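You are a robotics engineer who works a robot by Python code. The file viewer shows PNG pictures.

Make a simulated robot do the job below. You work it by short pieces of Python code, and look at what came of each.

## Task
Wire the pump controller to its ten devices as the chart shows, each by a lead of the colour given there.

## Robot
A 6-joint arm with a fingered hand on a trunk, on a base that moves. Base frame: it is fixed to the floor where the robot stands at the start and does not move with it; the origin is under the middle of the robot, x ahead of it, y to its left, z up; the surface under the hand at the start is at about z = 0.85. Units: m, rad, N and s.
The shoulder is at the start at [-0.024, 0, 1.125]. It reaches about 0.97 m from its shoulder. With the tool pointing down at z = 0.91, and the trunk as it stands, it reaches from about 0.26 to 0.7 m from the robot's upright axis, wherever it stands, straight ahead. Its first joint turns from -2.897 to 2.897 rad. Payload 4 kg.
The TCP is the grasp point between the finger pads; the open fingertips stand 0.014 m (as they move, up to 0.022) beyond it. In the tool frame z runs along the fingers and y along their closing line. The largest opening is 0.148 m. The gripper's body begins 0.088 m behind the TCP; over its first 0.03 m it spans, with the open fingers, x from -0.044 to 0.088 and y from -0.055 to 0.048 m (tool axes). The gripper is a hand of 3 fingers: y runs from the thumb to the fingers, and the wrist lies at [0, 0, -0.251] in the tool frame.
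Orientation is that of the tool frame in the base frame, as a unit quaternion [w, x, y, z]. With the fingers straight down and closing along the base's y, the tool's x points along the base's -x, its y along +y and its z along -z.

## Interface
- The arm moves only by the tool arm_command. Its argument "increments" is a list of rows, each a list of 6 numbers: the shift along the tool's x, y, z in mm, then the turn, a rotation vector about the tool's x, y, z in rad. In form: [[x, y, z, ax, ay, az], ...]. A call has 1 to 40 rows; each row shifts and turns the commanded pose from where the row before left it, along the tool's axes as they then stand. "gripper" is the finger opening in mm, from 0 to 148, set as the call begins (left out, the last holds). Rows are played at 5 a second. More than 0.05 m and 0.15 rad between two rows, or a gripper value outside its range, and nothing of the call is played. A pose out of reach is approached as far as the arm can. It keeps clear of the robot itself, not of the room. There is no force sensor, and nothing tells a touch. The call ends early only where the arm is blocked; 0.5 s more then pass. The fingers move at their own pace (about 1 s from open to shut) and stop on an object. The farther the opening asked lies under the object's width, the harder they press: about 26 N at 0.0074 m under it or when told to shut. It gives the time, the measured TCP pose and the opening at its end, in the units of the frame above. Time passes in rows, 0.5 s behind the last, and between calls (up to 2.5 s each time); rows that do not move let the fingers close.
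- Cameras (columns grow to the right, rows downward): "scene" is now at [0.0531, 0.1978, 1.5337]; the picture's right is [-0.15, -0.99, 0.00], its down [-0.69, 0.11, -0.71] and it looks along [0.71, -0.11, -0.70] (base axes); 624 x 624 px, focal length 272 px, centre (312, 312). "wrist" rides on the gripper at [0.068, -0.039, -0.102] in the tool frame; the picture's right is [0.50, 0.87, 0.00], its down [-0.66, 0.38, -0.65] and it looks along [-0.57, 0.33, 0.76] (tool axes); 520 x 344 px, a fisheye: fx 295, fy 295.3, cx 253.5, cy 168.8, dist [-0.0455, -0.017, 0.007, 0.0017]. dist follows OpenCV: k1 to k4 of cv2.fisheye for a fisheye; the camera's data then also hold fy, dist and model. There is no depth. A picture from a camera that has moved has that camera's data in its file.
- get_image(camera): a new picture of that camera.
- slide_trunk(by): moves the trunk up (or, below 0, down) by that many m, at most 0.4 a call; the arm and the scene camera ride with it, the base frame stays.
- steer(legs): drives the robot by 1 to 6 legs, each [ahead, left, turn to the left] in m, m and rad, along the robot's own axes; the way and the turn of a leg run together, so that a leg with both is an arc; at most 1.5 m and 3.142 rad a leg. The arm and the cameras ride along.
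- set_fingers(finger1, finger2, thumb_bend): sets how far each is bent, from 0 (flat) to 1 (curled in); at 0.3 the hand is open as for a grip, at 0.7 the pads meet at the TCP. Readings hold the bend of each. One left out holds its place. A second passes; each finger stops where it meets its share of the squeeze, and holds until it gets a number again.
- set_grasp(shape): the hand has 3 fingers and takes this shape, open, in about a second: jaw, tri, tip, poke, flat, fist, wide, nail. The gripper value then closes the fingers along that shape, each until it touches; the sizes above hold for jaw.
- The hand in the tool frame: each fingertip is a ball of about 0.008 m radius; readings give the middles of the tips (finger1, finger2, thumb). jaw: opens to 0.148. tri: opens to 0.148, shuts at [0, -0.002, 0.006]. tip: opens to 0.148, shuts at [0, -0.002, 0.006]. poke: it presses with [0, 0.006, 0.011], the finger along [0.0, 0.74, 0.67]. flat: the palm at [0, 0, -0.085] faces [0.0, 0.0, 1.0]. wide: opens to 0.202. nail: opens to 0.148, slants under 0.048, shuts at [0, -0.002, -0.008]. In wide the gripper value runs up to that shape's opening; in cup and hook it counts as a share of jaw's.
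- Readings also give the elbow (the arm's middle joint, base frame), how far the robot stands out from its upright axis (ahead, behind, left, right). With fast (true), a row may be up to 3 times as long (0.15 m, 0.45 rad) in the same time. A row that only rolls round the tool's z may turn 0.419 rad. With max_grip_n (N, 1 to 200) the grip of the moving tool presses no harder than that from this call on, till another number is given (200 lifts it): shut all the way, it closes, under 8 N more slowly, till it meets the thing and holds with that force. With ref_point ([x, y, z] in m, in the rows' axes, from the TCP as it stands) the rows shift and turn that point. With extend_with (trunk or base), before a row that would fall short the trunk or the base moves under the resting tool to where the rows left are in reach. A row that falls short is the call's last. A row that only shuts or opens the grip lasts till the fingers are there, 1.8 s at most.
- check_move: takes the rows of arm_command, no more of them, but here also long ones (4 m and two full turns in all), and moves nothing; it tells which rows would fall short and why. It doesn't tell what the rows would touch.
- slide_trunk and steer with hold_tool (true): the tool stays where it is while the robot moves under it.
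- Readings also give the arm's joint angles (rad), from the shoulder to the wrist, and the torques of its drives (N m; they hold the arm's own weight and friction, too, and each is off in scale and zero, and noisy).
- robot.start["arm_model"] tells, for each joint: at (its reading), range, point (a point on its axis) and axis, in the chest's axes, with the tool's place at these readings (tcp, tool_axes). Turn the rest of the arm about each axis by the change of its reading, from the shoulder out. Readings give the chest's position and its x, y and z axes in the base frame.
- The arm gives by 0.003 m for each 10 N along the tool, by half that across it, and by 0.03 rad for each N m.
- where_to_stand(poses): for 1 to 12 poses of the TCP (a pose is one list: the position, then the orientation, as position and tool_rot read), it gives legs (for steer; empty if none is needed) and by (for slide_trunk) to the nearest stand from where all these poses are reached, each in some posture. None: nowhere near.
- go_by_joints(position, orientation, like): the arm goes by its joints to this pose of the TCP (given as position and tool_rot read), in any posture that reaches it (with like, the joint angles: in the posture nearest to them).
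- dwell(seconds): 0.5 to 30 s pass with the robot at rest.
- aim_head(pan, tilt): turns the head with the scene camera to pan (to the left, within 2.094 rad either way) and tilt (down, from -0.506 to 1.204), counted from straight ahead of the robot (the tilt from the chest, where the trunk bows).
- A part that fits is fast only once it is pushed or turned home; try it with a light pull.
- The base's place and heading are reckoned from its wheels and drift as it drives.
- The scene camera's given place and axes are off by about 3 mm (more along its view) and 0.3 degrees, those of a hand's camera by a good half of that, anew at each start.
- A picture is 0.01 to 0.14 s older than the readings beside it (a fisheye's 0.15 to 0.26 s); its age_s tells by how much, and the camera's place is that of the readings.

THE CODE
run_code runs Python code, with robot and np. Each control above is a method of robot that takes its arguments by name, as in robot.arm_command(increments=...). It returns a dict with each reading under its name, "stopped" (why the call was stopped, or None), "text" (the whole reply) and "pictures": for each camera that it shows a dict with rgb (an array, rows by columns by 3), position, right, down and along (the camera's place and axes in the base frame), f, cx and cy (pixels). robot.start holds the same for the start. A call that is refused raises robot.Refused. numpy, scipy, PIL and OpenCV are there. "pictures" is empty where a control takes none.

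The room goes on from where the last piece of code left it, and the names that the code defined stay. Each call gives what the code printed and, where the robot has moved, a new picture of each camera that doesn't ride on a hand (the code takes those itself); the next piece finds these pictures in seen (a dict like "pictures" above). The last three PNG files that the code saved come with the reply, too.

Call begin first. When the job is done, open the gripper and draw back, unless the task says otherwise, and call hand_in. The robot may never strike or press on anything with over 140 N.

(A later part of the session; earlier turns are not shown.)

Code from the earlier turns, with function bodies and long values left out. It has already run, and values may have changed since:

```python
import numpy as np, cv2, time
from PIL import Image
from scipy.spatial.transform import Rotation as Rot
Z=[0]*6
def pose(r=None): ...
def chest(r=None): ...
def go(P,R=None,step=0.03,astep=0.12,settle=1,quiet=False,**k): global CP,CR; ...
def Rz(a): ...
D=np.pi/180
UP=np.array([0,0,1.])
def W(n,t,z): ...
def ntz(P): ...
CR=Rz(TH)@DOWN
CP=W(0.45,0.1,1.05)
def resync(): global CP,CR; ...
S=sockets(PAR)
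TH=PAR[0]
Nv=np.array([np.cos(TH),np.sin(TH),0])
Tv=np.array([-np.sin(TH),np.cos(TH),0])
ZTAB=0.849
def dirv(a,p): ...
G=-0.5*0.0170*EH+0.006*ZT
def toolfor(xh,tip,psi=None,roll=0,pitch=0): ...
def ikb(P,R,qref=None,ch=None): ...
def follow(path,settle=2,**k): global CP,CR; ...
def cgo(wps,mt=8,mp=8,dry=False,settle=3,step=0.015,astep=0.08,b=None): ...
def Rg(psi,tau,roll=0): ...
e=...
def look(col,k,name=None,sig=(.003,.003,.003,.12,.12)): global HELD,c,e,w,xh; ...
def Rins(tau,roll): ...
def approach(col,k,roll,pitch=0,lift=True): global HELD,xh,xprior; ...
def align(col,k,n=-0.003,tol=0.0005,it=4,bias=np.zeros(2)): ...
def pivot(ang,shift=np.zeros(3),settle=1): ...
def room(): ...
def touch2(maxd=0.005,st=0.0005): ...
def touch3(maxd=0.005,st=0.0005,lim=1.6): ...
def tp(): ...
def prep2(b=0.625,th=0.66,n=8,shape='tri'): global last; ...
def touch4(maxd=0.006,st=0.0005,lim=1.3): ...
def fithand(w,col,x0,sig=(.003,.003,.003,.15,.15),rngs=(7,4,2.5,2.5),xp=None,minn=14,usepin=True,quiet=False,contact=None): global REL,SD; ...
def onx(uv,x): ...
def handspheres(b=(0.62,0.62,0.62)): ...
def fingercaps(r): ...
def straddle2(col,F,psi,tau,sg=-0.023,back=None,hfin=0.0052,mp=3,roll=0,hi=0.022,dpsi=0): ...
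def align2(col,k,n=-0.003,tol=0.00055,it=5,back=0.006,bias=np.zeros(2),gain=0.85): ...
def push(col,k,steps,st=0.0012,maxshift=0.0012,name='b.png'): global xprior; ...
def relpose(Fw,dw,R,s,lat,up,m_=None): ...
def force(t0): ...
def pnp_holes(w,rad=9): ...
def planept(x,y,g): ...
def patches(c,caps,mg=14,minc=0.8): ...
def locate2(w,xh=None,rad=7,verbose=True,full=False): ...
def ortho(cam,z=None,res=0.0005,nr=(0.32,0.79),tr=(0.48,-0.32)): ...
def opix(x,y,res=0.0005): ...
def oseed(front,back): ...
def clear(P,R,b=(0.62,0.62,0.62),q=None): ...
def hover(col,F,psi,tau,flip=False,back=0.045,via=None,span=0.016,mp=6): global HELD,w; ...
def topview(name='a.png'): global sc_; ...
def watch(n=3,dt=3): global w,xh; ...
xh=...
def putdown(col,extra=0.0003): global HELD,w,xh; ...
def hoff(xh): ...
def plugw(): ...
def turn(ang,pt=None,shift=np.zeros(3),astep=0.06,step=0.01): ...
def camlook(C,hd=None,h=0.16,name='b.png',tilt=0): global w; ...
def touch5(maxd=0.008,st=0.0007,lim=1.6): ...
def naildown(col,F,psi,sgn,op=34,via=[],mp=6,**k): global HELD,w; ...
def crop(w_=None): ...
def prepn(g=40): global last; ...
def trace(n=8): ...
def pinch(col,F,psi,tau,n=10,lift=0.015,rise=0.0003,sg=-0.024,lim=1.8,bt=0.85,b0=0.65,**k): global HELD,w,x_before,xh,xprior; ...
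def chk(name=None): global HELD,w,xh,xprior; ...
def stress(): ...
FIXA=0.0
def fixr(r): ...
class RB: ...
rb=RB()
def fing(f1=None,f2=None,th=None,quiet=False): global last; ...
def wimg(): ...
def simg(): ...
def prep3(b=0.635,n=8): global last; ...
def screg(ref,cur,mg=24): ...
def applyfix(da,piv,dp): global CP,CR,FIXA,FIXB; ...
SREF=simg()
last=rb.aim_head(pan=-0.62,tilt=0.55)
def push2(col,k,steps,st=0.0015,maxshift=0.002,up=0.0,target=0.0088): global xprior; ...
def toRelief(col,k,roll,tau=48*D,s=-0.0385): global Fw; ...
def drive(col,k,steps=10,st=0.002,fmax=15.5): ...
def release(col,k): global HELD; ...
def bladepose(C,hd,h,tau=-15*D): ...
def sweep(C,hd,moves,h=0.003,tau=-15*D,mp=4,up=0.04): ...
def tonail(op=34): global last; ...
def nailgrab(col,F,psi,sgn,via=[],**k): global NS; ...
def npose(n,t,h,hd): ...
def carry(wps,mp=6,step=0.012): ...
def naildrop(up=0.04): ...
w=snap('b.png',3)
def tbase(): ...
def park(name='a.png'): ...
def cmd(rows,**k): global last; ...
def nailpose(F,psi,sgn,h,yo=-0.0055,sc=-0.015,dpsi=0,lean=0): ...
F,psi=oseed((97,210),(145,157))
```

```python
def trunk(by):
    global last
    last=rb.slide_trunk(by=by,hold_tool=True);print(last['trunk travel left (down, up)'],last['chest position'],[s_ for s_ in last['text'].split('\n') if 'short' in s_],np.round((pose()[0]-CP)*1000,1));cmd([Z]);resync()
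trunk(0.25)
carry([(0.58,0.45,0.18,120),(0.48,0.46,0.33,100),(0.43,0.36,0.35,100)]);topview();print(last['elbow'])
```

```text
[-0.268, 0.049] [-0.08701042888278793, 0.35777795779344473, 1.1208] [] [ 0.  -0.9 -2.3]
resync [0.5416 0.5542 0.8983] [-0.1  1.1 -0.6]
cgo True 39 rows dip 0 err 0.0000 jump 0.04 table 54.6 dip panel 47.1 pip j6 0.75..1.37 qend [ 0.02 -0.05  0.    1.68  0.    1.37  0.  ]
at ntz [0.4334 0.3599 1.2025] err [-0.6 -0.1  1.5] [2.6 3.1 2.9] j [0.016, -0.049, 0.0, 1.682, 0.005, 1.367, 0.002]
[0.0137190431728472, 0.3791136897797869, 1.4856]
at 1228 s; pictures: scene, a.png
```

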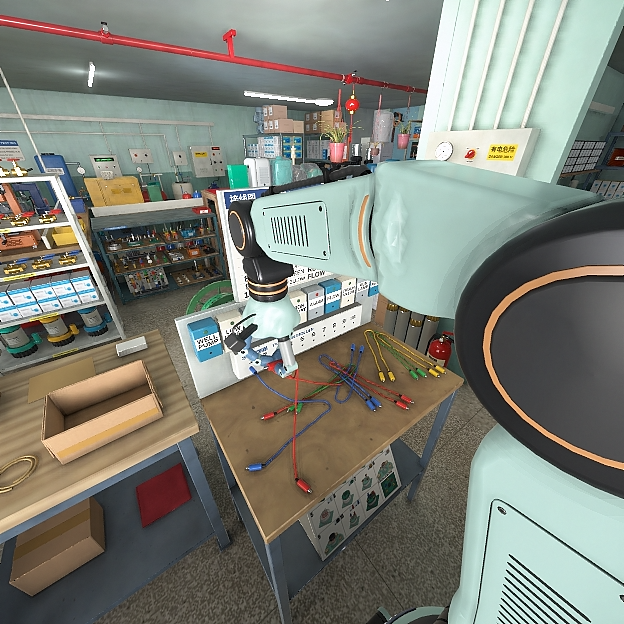

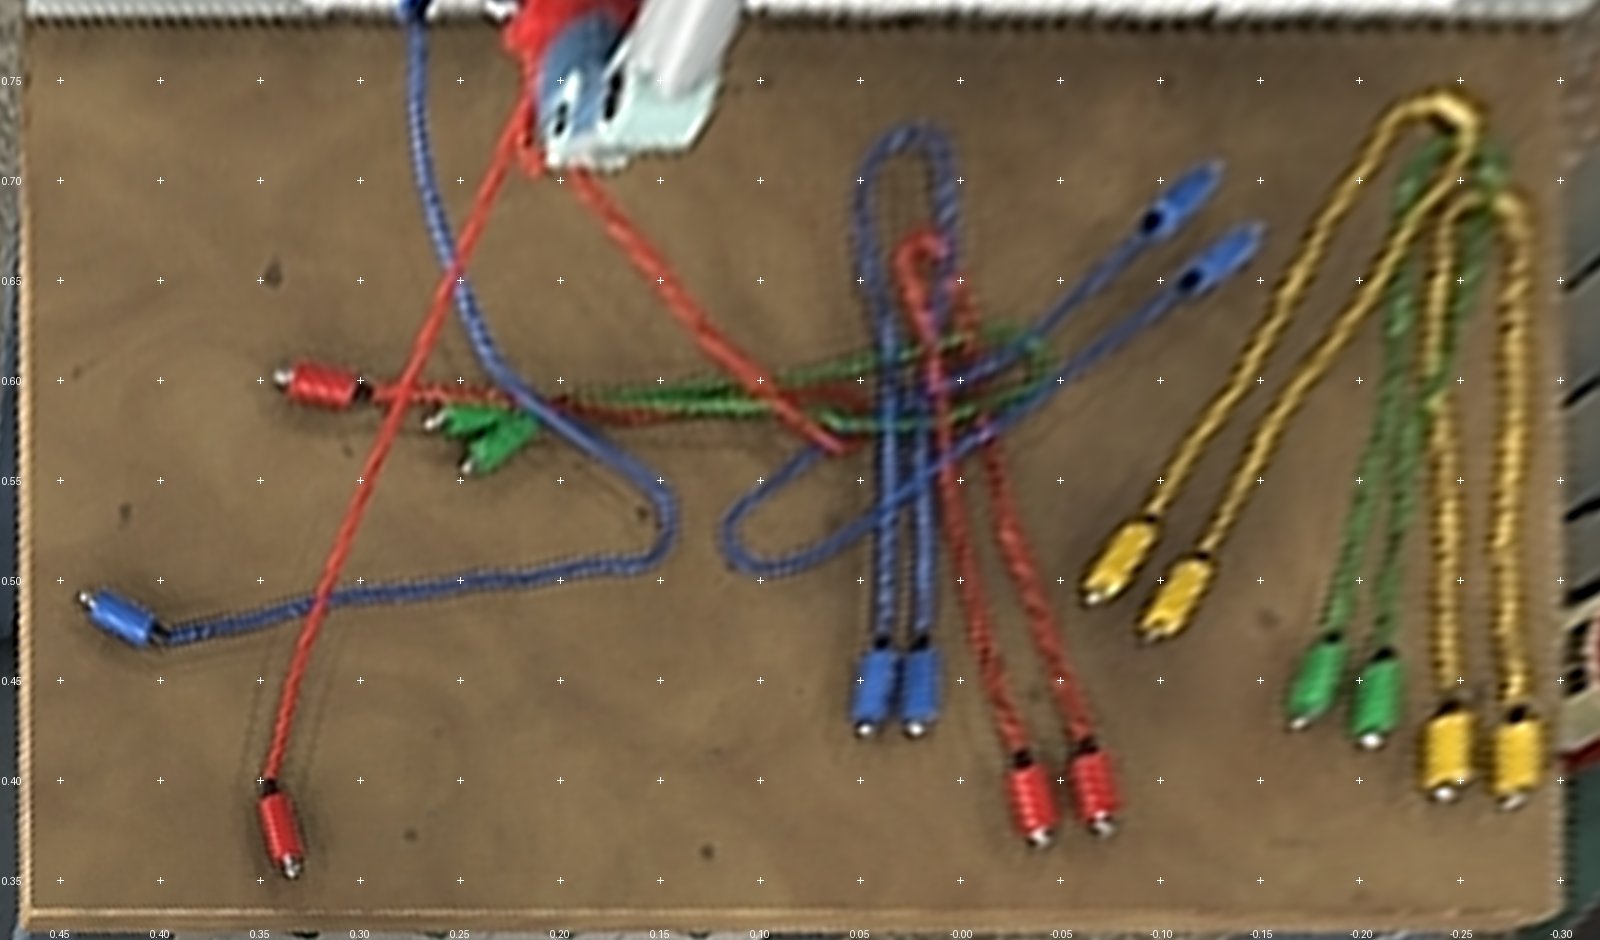

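```python
carry([(0.39,0.2,0.40,100),(0.375,0.03,0.36,100),(0.39,0.06,0.27,100),(0.42,0.16,0.16,100),(0.44,0.29,0.05,100),(0.44,0.33,0.015,100)],step=0.015)
naildrop();last=rb.aim_head(pan=-0.62,tilt=0.85)
go(CP+W(0,0,0.25),step=0.035,settle=1,quiet=True);topview()
```

```text
cgo True 58 rows dip 0 err 0.0000 jump 0.04 table 13.5 dip panel 206.0 body-plug0 j6 0.48..1.51 qend [ 0.09  0.45  0.    2.08  0.03  0.48 -0.09]
at ntz [0.4438 0.3309 0.867 ] err [-0.4  1.   1. ] [-2.3 -5.9  0.1] j [0.08, 0.442, 0.0, 2.087, 0.017, 0.468, -0.077]
at 1250 s; pictures: scene, a.png
```

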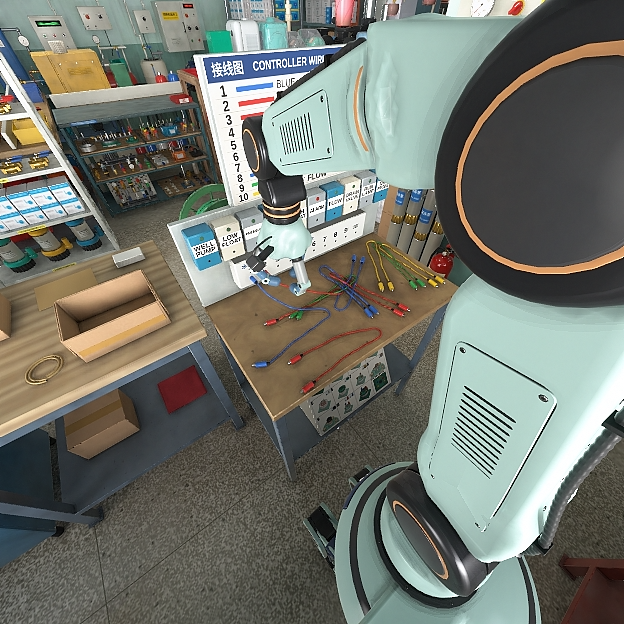

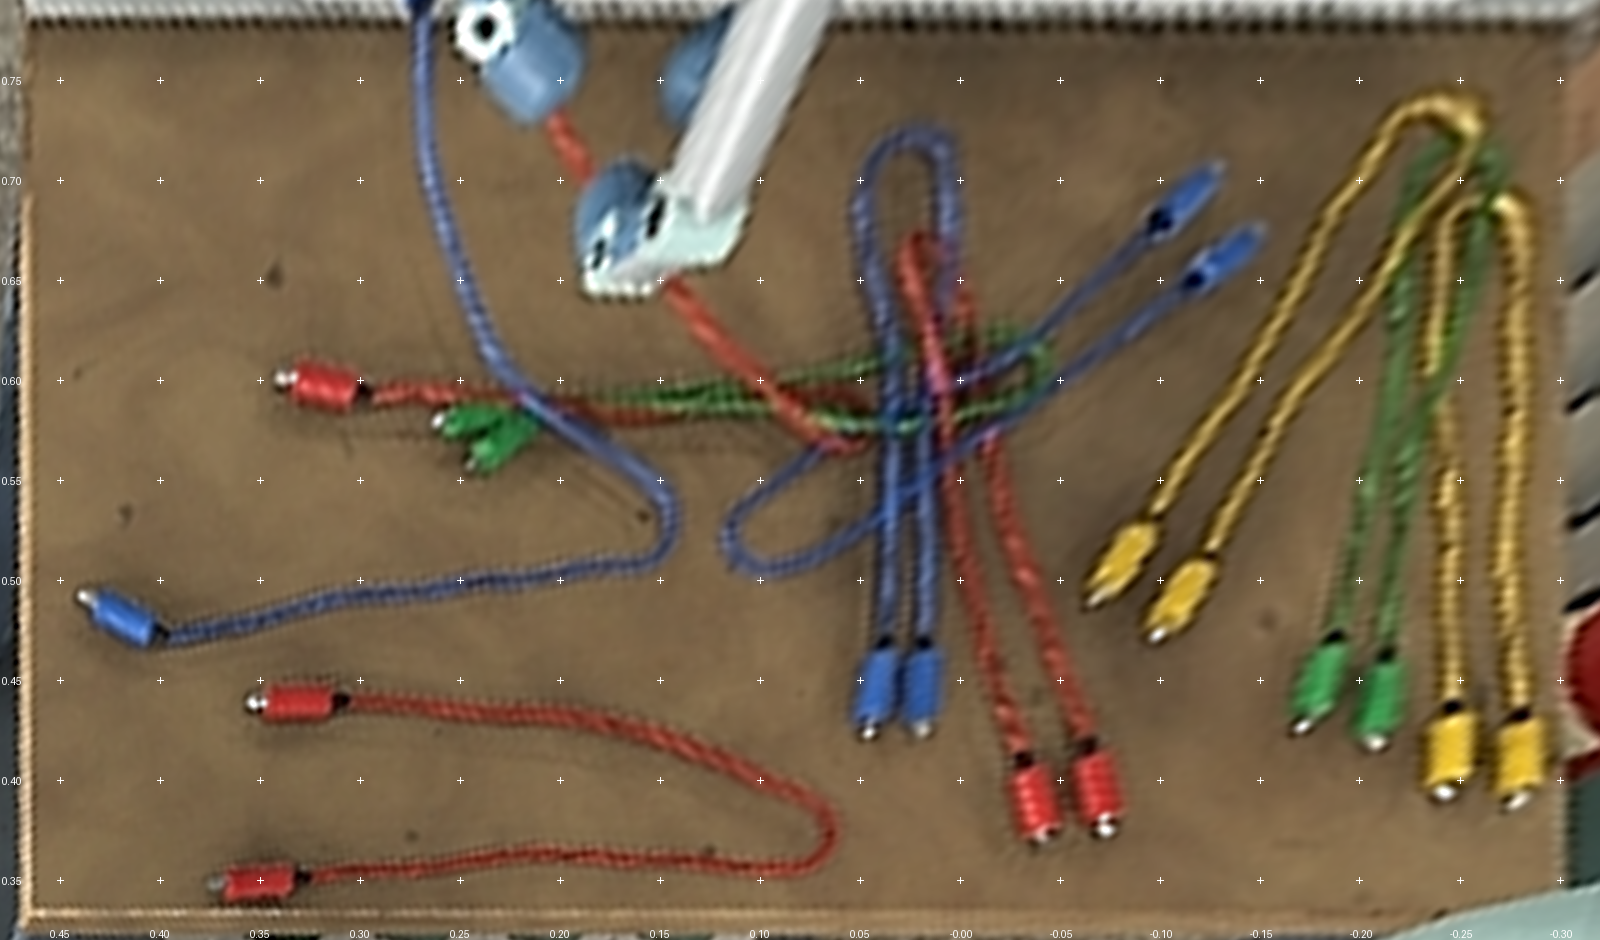

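```python
x42=np.array([0,0.0072-0.024*np.cos(42*D)+0.002,0.006+0.024*np.sin(42*D)+0.002,42*D,0])
ch0=chest();print(tbase())
for dt,dz in((0,0),(0,-0.1),(0.12,0),(0.12,-0.1),(0.2,0),(0.2,-0.1),(0.2,-0.2)):
    ch=(ch0[0]+dt*Tv+dz*UP,ch0[1]);print('base left',dt,'up',dz)
    for k_ in(2,3,10,11,13):
        o=[]
        for roll,tau in((0,36),(0,48),(10,36),(10,48)):
            R=Rins(tau*D,roll*D);P=S[k_]-0.03*Nv-R@G;q,e_=ikb(P,R,ch=ch);o.append('%5.2f %5.2f %5.2f%s'%(q[4],q[5],q[6],'*' if e_>1e-3 else ' '))
        print('  ',k_,' | '.join(o))
```

```text
0.3687432167352947
base left 0 up 0
   2  0.77  0.30  2.17  |  2.06  0.30  0.88  |  0.98  0.47  2.05  |  1.79  0.43  1.24 
   3  0.80  0.37  2.10  |  1.83  0.35  1.06  |  0.94  0.55  2.04  |  1.63  0.49  1.35 
   10 -0.14  0.40 -2.95  | -1.13  0.08 -1.96  |  0.36  0.40  2.92  |  1.44  0.10  1.85 
   11  0.11  0.40  2.99  |  1.06  0.06  2.04  |  0.55  0.46  2.65  |  1.43  0.23  1.77 
   13  0.48  0.52  2.47  |  1.23  0.31  1.72  |  0.70  0.66  2.35  |  1.27  0.48  1.79 
base left 0 up -0.1
   2  0.48  0.47  2.48  |  1.36  0.28  1.60  |  0.73  0.61  2.33  |  1.35  0.44  1.71 
   3  0.55  0.54  2.37  |  1.28  0.36  1.64  |  0.74  0.69  2.28  |  1.28  0.52  1.75 
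   10 -0.09  0.64 -3.00* | -0.26  0.29 -2.85  |  0.23  0.63  3.00* |  0.37  0.28  2.93 
   11  0.07  0.64  3.00* |  0.21  0.28  2.90  |  0.38  0.68  2.84  |  0.70  0.36  2.52 
   13  0.35  0.74  2.63  |  0.74  0.45  2.24  |  0.56  0.86  2.54  |  0.92  0.59  2.19 
base left 0.12 up 0
   2  0.78  0.49  2.06  |  1.57  0.42  1.26  |  0.87  0.67  2.06  |  1.44  0.58  1.50 
   3  0.74  0.58  2.06  |  1.41  0.49  1.39  |  0.82  0.77  2.10  |  1.32  0.65  1.60 
   10  0.26  0.42  2.80  |  1.26  0.14  1.79  |  0.62  0.51  2.52  |  1.39  0.31  1.77 
   11  0.43  0.48  2.55  |  1.26  0.26  1.72  |  0.69  0.62  2.38  |  1.30  0.43  1.78 
   13  0.57  0.70  2.29  |  1.11  0.51  1.76  |  0.70  0.87  2.28  |  1.13  0.67  1.86 
base left 0.12 up -0.1
   2  0.59  0.64  2.28  |  1.18  0.47  1.69  |  0.73  0.82  2.25  |  1.18  0.64  1.81 
   3  0.59  0.74  2.24  |  1.10  0.56  1.74  |  0.71  0.92  2.26  |  1.11  0.72  1.86 
   10  0.18  0.66  2.89  |  0.45  0.32  2.61  |  0.45  0.73  2.73  |  0.82  0.43  2.37 
   11  0.31  0.71  2.69  |  0.69  0.41  2.31  |  0.54  0.82  2.59  |  0.90  0.55  2.22 
   13  0.46  0.92  2.45  |  0.82  0.65  2.09  |  0.60  1.08  2.46  |  0.91  0.80  2.14 
base left 0.2 up 0
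   2  0.72  0.64  2.08  |  1.32  0.53  1.47  |  0.79  0.84  2.13  |  1.25  0.69  1.67 
   3  0.67  0.76  2.12  |  1.18  0.61  1.60  |  0.72  1.00  2.22  |  1.13  0.78  1.79 
   10  0.44  0.49  2.53  |  1.25  0.27  1.72  |  0.69  0.63  2.38  |  1.30  0.44  1.78 
   11  0.54  0.59  2.37  |  1.18  0.40  1.73  |  0.71  0.74  2.30  |  1.21  0.56  1.81 
   13  0.57  0.86  2.26  |  1.00  0.65  1.83  |  0.67  1.07  2.32  |  1.02  0.82  1.96 
base left 0.2 up -0.1
   2  0.59  0.80  2.24  |  1.06  0.61  1.77  |  0.69  1.00  2.28  |  1.07  0.77  1.90 
   3  0.57  0.93  2.26  |  0.98  0.70  1.84  |  0.64  1.23  2.40  |  0.99  0.88  1.99 
   10  0.32  0.72  2.68  |  0.70  0.42  2.30  |  0.54  0.83  2.58  |  0.91  0.56  2.22 
   11  0.41  0.81  2.53  |  0.80  0.54  2.15  |  0.59  0.94  2.49  |  0.93  0.68  2.15 
   13  0.48  1.12  2.43  |  0.81  0.81  2.09  |  0.59  1.33  2.51* |  0.87  0.97  2.19 
base left 0.2 up -0.2
   2  0.49  1.03  2.39  |  0.84  0.75  2.05  |  0.61  1.25  2.48  |  0.90  0.91  2.14 
   3  0.49  1.21  2.43* |  0.81  0.86  2.09  |  0.61  1.32  2.47* |  0.86  1.04  2.22 
   10  0.26  1.00  2.77  |  0.47  0.65  2.57  |  0.45  1.09  2.73  |  0.67  0.75  2.51 
   11  0.34  1.09  2.65  |  0.58  0.75  2.42  |  0.51  1.22  2.66  |  0.73  0.87  2.42 
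   13  0.43  1.40  2.57* |  0.66  1.05  2.34  |  0.56  1.47  2.61* |  0.74  1.27  2.51
at 1250 s; pictures: none, as the robot has not moved
```

```python
def base(dt,dn=0.0,hold=False,pan=None):
    global last,SREF
    ref=simg();hd=last['robot x, y, heading'][2]+FIXA;v=Rz(-hd)@W(dn,dt,0)
    last=rb.steer(legs=[[float(v[0]),float(v[1]),float(TH-hd)]],hold_tool=hold);print(last['robot x, y, heading'],[s_ for s_ in last['text'].split('\n') if 'short' in s_ or 'bump' in s_],last['stopped'])
    if pan is not None: last=rb.aim_head(pan=pan,tilt=last['head pan, tilt'][1])
    cmd([Z]);resync();cur=simg();x=screg(ref,cur);applyfix(x[2],cur['position'],x[:2]);print('tbase %.3f'%tbase(),'nbase %.3f'%(np.array(last['chest position'])@Nv))
trunk(-0.08);base(0.15)
prep3()
F,psi=oseed((95,600),(153,628))
F,psi=hover('B',F,psi,44*D)
```

```text
[-0.188, 0.129] [-0.09860470038382857, 0.3560393179917156, 1.0424] [] [0.  1.1 0.8]
resync [0.3695 0.4124 1.1422] [-0.  -0.5  0.4]
[-0.0612, 0.5204, 0.199] [] None
resync [0.3385 0.5605 1.1427] [-0.2 -0.8 -1.1]
screg 146 panel 45 x [ 0.7  0.9  0.2 -0.  -0.4  0.3] res med 0.36
tbase 0.517 nbase -0.026
   1263.9 [0.63, 0.63, 1.0] [[18.2, 10.0, 6.3], [-18.3, 10.1, 5.5], [0.5, 28.8, -38.5]] [-0.46, -12.73, 0.29, -7.65, 0.06, 0.07, 0.04]
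cgo True 22 rows dip 0 err 0.0000 jump 0.05 table 32.2 tip panel 145.9 cam-plug0 j6 1.08..1.39 qend [0.63 0.47 0.   1.81 0.98 1.15 0.76]
at ntz [0.4921 0.3869 0.9024] err [-0.3 -0.5  0.7] [ 0.4 -1.1  3.8] j [0.628, 0.471, 0.0, 1.81, 0.981, 1.15, 0.761]
coarse 0.86 moved 2.2 mm
fit ntz [0.4887 0.4319 0.8552] psi 75.0 pitch 0.3 {0: (47, 0.06), 1: (13, 0.01), 3: (9, -0.08), 4: (4, -0.79)}
at 1269 s; pictures: scene, b.png, a.png
```

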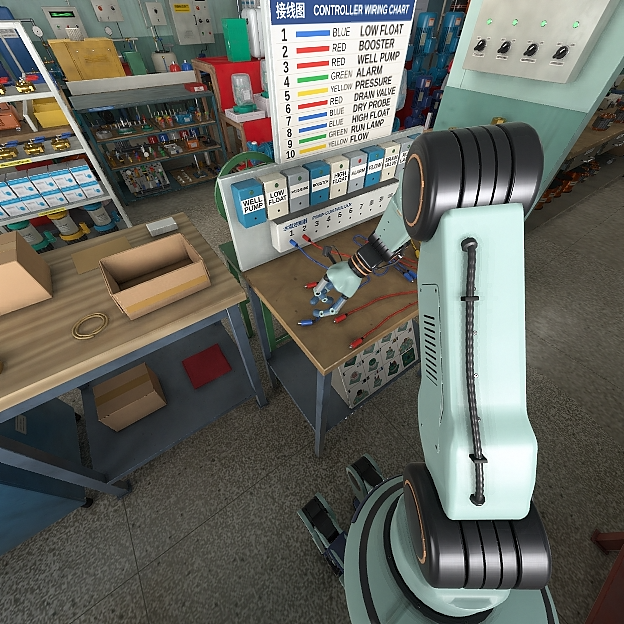

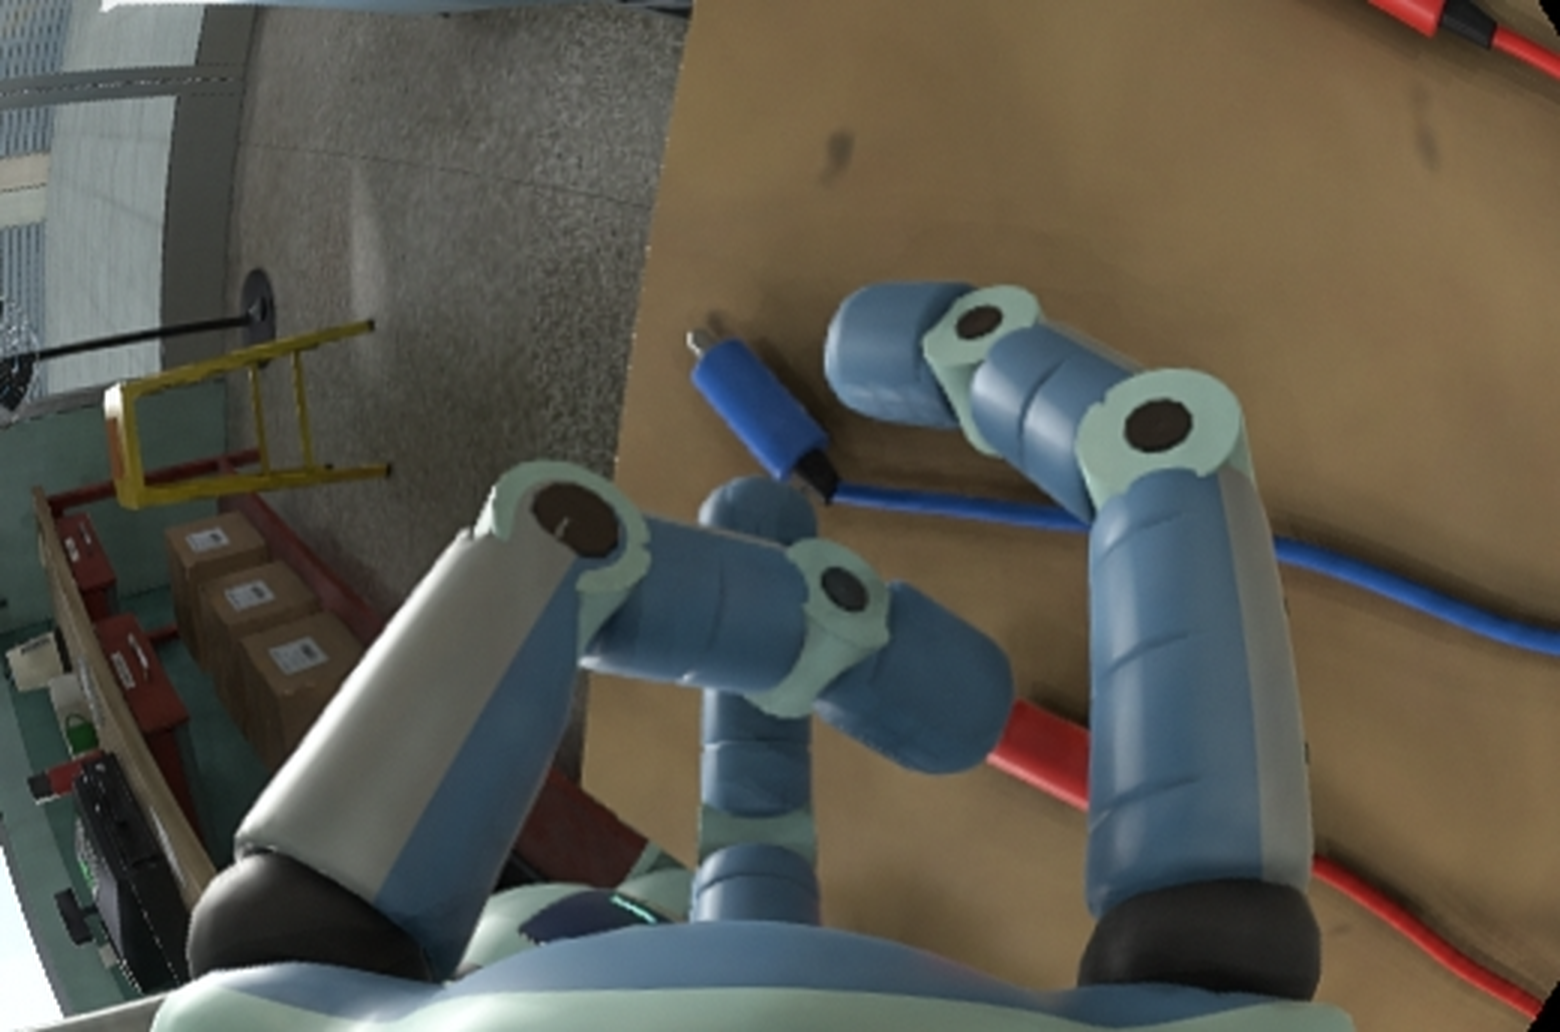

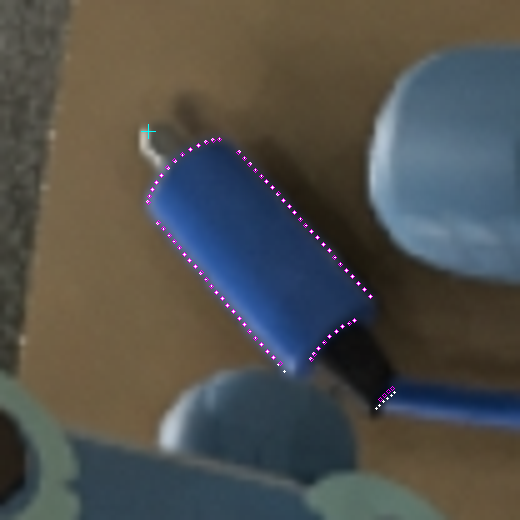

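```python
col='B';k=11;ROLL=5*D
F,psi=pinch(col,F,psi,44*D,n=18,bt=0.97)
def fly(wps,roll=0,step=0.015):
    "waypoints (n,t,z,heading) of the pin's tip"
    cgo([toolfor(xh,W(*p[:3]),psi=p[3]*D,roll=roll) for p in wps],mt=3,mp=6,settle=2,step=step,astep=0.07);return chk()
if REL[:2,2].mean()<0.0056:
    fly([(0.49,0.47,0.92,85),(0.49,0.57,1.01,85)]);topview('c.png')
```

```text
cgo True 3 rows dip 0 err 0.0000 jump 0.04 table 19.0 tip panel 148.8 cam-plug0 j6 1.08..1.12 qend [0.6  0.44 0.   1.92 1.04 1.08 0.71]
at ntz [0.479  0.4152 0.8889] err [-0.9  1.8  0.5] [-0.8 -1.6 -3.4] j [0.597, 0.438, 0.0, 1.92, 1.04, 1.08, 0.707]
fit ntz [0.4893 0.4325 0.8554] psi 74.5 pitch 0.7 {0: (28, 0.03), 1: (13, -0.03), 3: (7, -0.16), 4: (2, -0.55)}
tips rel plug (along,left,up) f1,f2,th [[-24.0, -19.3, 15.8], [-24.8, 17.2, 16.2], [-67.7, -1.8, 35.1]]
fit ntz [0.4888 0.4322 0.8553] psi 74.8 pitch 0.5 {0: (31, 0.08), 1: (13, 0.01), 3: (7, -0.09)}
tips rel plug (along,left,up) f1,f2,th [[-23.1, -18.2, 8.6], [-23.5, 18.3, 9.0], [-66.3, 0.9, 28.7]]
fit ntz [0.4891 0.4328 0.8548] psi 74.6 pitch 0.3 {0: (34, 0.05), 1: (13, 0.07), 3: (8, -0.14), 4: (2, -0.37)}
tips rel plug (along,left,up) f1,f2,th [[-24.3, -18.2, 5.3], [-24.9, 18.3, 5.7], [-67.7, 0.8, 24.9]]
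tq [1.01, -18.16, 0.37, -4.97, 0.52, 0.57, 0.01] j [0.593, 0.469, 0.0, 1.932, 1.066, 1.052, 0.67]
bend [0.65, 0.65, 1.0] [[14.8, 8.9, 5.7], [-15.2, 8.7, 5.8], [0.2, 28.9, -38.5]] 
touch after 4.5 mm [ 2.06  0.98 -0.53] z 0.8691
fit ntz [0.4886 0.4327 0.8553] psi 74.4 pitch 0.5 {0: (33, 0.05), 1: (13, -0.01), 3: (9, -0.1), 4: (1, -0.52)}
tips rel plug (along,left,up) f1,f2,th [[-23.2, -15.5, 2.7], [-23.3, 15.0, 2.8], [-68.7, 0.8, 21.2]]
bend [0.68, 0.68, 1.0] [[13.2, 4.8, 3.5], [-11.6, 4.8, 4.9], [-0.2, 28.0, -40.1]] 
   1282.9 [0.68, 0.68, 1.0] [[13.2, 4.8, 3.5], [-11.6, 4.8, 4.9], [-0.2, 28.0, -40.1]] [0.8, -17.95, 0.52, -5.0, 0.53, 0.62, 0.03]
hand tip [  0.3 -15.8  29.1] tau 42.3 yaw 1.3 r 6.93 n [21, 13, 6, 1] sd 1.2 maxres 0.22 rel [[-22.8, -13.6, 5.0], [-22.5, 11.2, 4.0], [-69.6, -1.2, 21.7]]
   1285.2 [0.68, 0.68, 1.0] [[13.2, 4.8, 3.5], [-11.6, 4.8, 4.9], [-0.2, 28.0, -40.1]] [0.75, -17.73, 0.38, -4.96, 0.51, 0.55, -0.01]
depth 4.5 h0 1.6
cgo True 13 rows dip 0 err 0.0000 jump 0.05 table 28.4 plug panel 158.0 cam-plug0 j6 1.09..1.20 qend [0.34 0.15 0.   1.88 0.88 1.19 1.04]
at ntz [0.4834 0.5432 1.021 ] err [1.2 3.5 0.2] [-3.8  0.1  2.1] j [0.34, 0.148, 0.0, 1.88, 0.878, 1.187, 1.049]
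   px [[234.6, 113.8], [266.6, 148.5]] tau 42.9 yaw 0.2 s -22.2 depth 3.4 corr 3.0 [[13.2, 4.8, 3.5], [-11.6, 4.8, 4.9]]
at 1288 s; pictures: scene, b.png, a.png, c.png
```

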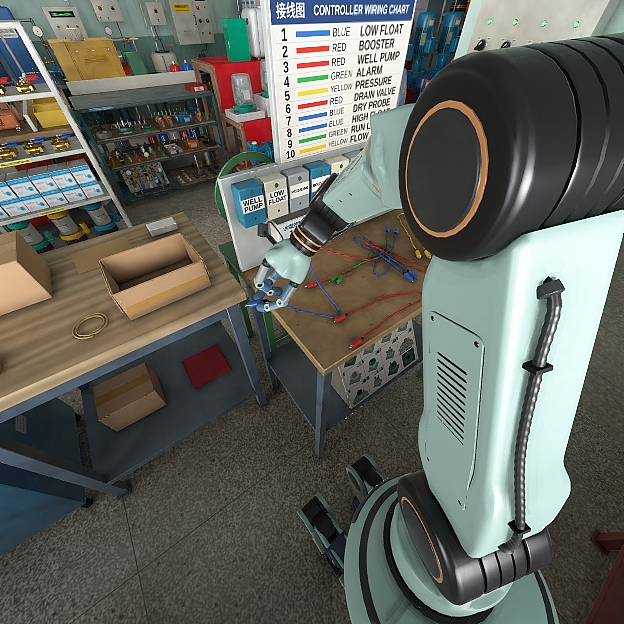

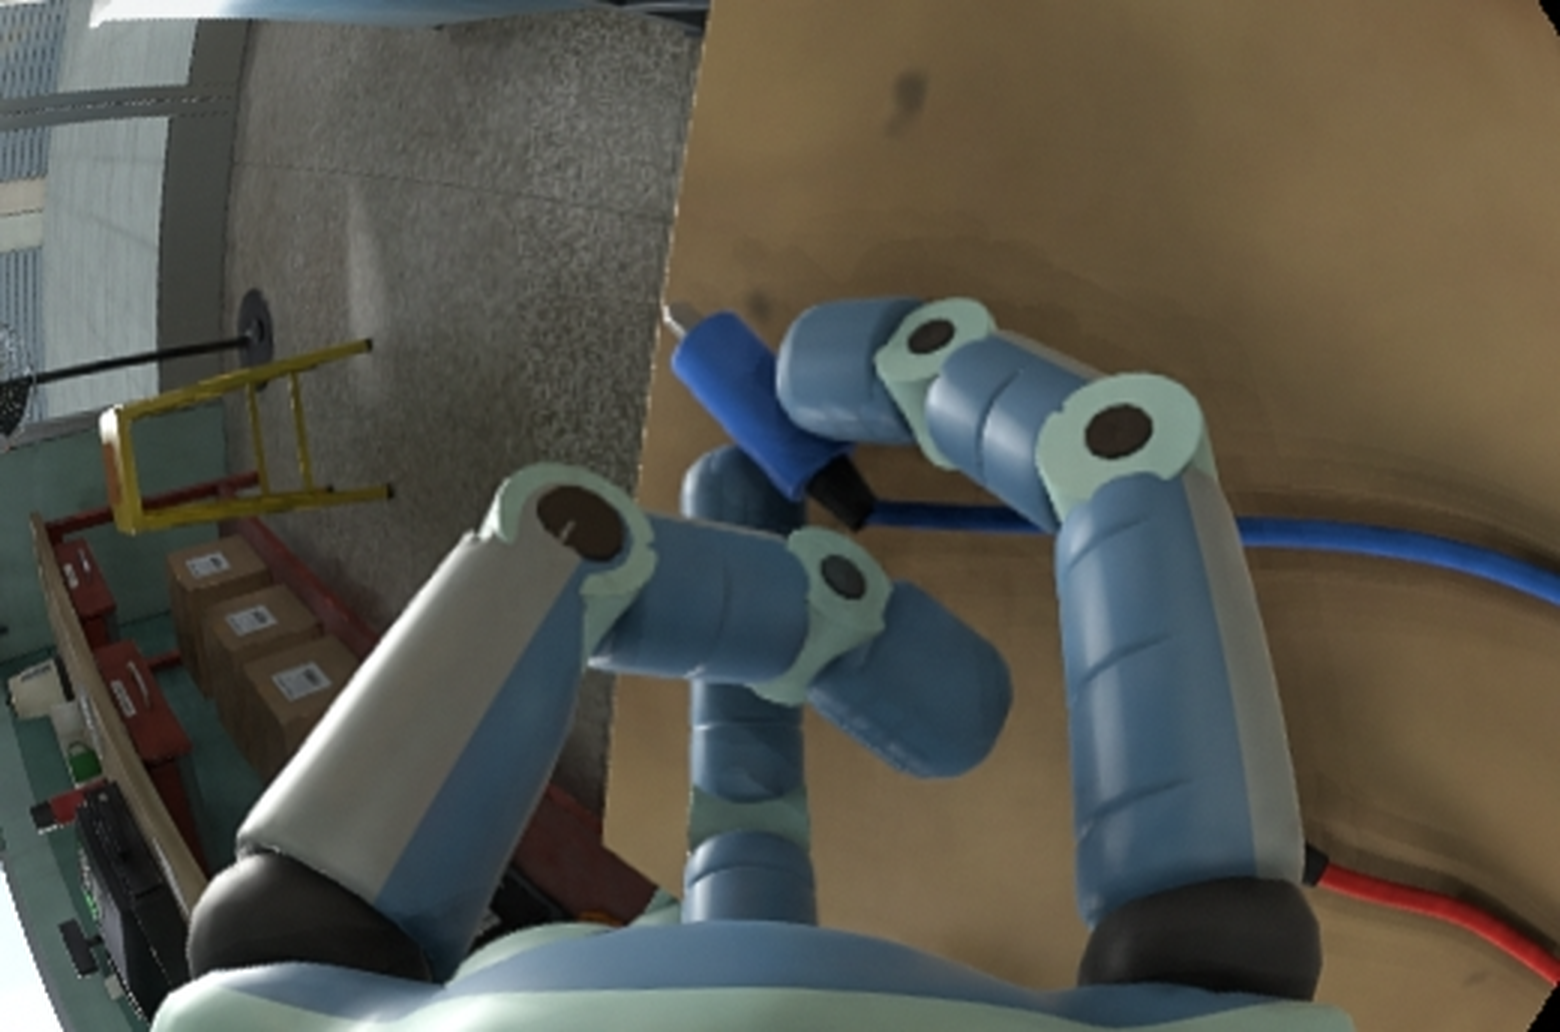

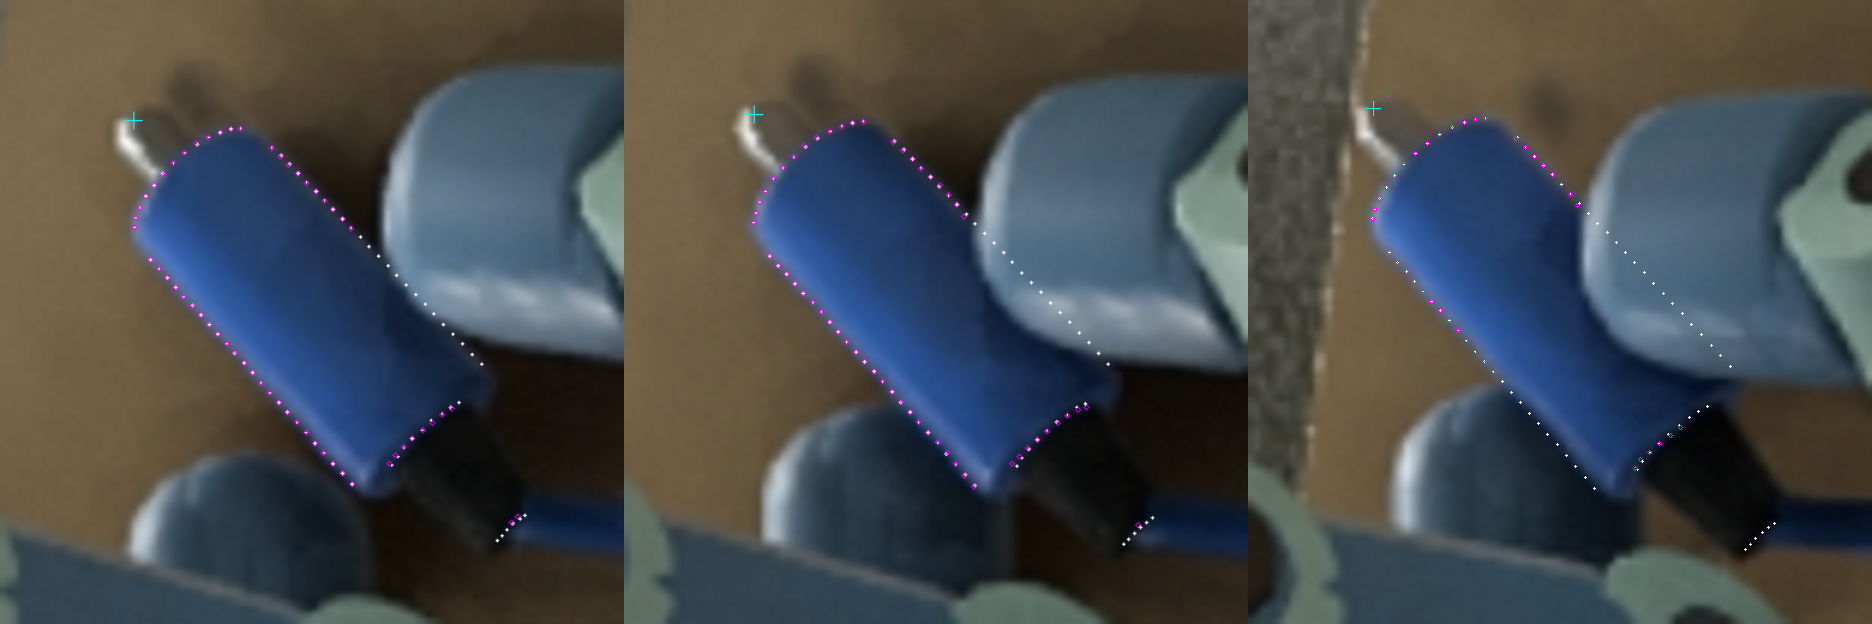

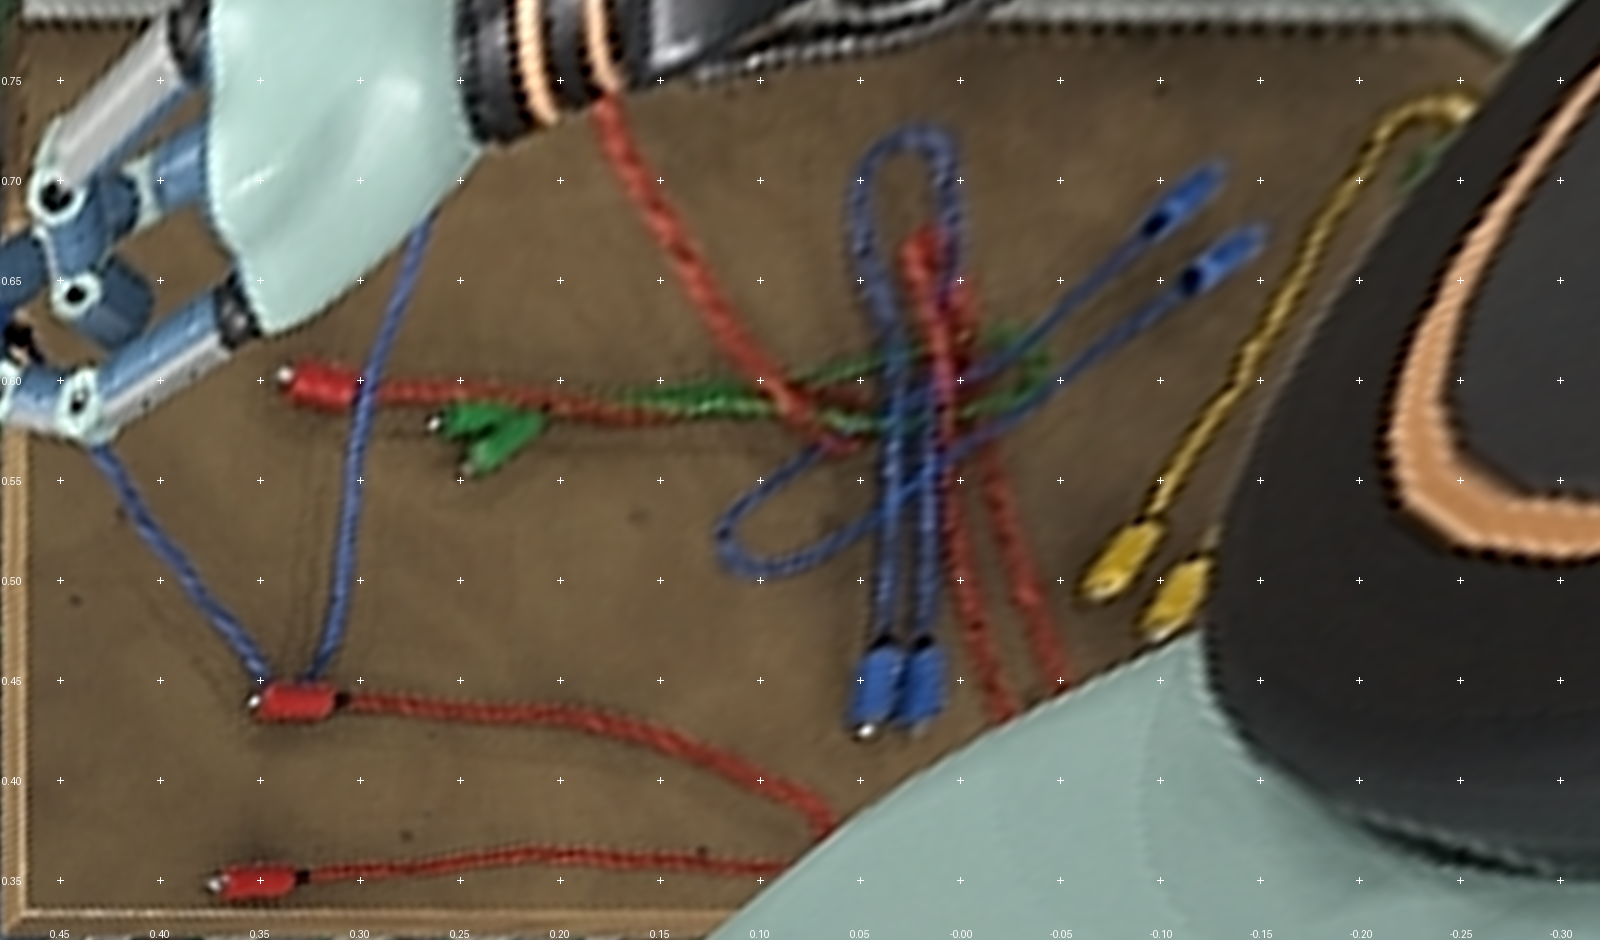

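```python
fly([(0.60,0.58,1.06,60),(0.66,0.42,1.06,25)])
def align3(col,k,n=-0.003,tol=0.0008,it=4,back=0.005):
    ims=[]
    for i in range(it):
        dv=-W(e[0]-n,e[1],e[2])*(1 if i==0 else 0.7);P=CP+dv
        follow([(P-back*Nv,CR),(P-back*Nv,CR),(P-back*Nv*0.66,CR),(P-back*Nv*0.33,CR),(P,CR)],settle=2);ims.append(look(col,k))
        if np.linalg.norm(e[1:])<tol and abs(e[0]-n)<0.002: break
    return ims
ims=approach(col,k,ROLL,lift=False);ims+=align3(col,k)
Image.fromarray(np.hstack(ims[-3:])).save('a.png');Image.fromarray(w['rgb']).resize((1560,1032),Image.LANCZOS).save('b.png')
```

```text
cgo True 19 rows dip 0 err 0.0000 jump 0.06 table 160.7 plug panel 77.1 plug j6 0.58..1.15 qend [0.34 0.16 0.   1.72 0.85 0.58 1.99]
at ntz [0.63   0.4137 1.069 ] err [ 0.   0.4 -0.7] [-3.8 -2.4  2.4] j [0.34, 0.155, 0.0, 1.719, 0.846, 0.583, 1.981]
   px [[235.1, 113.8], [267.3, 148.5]] tau 41.6 yaw 0.9 s -22.2 depth 4.5 corr 3.5 [[13.2, 4.8, 3.5], [-11.6, 4.8, 4.9]]
cgo True 8 rows dip 0 err 0.0000 jump 0.04 table 192.9 plug panel 28.0 plug j6 0.59..0.62 qend [0.41 0.33 0.   1.47 0.72 0.62 2.3 ]
at ntz [0.6793 0.3351 1.0604] err [0.8 0.5 0.7] [-3.6 -1.7  0.3] j [0.412, 0.335, 0.0, 1.468, 0.721, 0.614, 2.297]
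   1294.9 [0.68, 0.68, 1.0] [[12.5, 5.2, 3.2], [-11.6, 4.8, 4.9], [-0.2, 28.0, -40.1]] [0.48, -19.36, 0.44, -7.85, 0.45, -0.56, 0.0]
hand tip [  0.7 -15.5  27.6] tau 43.4 yaw -0.8 r 6.80 n [27, 13, 5, 4] sd 0.9 maxres 0.19 rel [[-22.7, -11.4, 3.5], [-20.9, 12.7, 2.5], [-68.9, 2.0, 19.2]]
marks 11 holes [11] shift [-1.4 -2.1  1.7] res med 0.07 holes [0.05]
tip-socket (n,t,z) mm [-27.9  -1.8   2.5] axis yaw 1.9 pitch -1.7
   tq [0.48, -19.36, 0.44, -7.85, 0.45, -0.56, 0.0] tool-cmd [ 0.9 -1.7  2.1]
hand tip [  0.3 -15.7  28.9] tau 41.2 yaw 0.9 r 6.81 n [21, 13, 5, 4] sd 0.8 maxres 0.12 rel [[-23.1, -12.7, 5.6], [-22.1, 11.4, 4.6], [-69.0, -0.7, 23.1]]
marks 10 holes [11] shift [-0.1 -1.7  1.7] res med 0.09 holes [0.07]
tip-socket (n,t,z) mm [-11.2   1.7  -0.9] axis yaw -1.7 pitch 2.1
   tq [0.8, -20.38, 0.33, -7.76, 0.5, -0.59, -0.04] tool-cmd [ 1.7 -0.5  2. ]
at ntz [0.7011 0.3372 1.057 ] err [-0.3  1.3 -0.1] [-1.3 -3.7  4.9] j [0.387, 0.374, 0.0, 1.424, 0.721, 0.569, 2.332]
hand tip [  0.5 -15.7  28.5] tau 41.8 yaw 0.6 r 6.76 n [22, 13, 5, 5] sd 0.7 maxres 0.11 rel [[-23.0, -12.4, 5.0], [-21.8, 11.7, 4.0], [-69.0, -0.1, 22.1]]
marks 10 holes [11] shift [-0.3 -2.4  1.2] res med 0.08 holes [0.08]
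tip-socket (n,t,z) mm [-4.2 -0.6 -0.7] axis yaw -1.3 pitch 1.5
   tq [0.37, -20.69, 0.32, -7.75, 0.47, -0.52, -0.02] tool-cmd [ 0.8 -0.9  1. ]
at ntz [0.7039 0.3381 1.0589] err [1.5 2.2 1.3] [-1.3 -3.7  4.9] j [0.386, 0.377, 0.0, 1.417, 0.714, 0.571, 2.34]
hand tip [  0.4 -15.7  28.6] tau 41.4 yaw 0.7 r 6.76 n [21, 13, 5, 5] sd 0.7 maxres 0.1 rel [[-23.0, -12.5, 5.2], [-21.9, 11.6, 4.2], [-68.9, -0.3, 22.6]]
marks 10 holes [11] shift [-0.4 -2.6  1.4] res med 0.06 holes [1.46]
tip-socket (n,t,z) mm [-2.5 -0.2  0.4] axis yaw -1.5 pitch 1.9
   tq [0.75, -20.6, 0.4, -7.73, 0.47, -0.6, -0.03] tool-cmd [ 1.5 -0.9  1.7]
at 1299 s; pictures: scene, a.png, b.png
```

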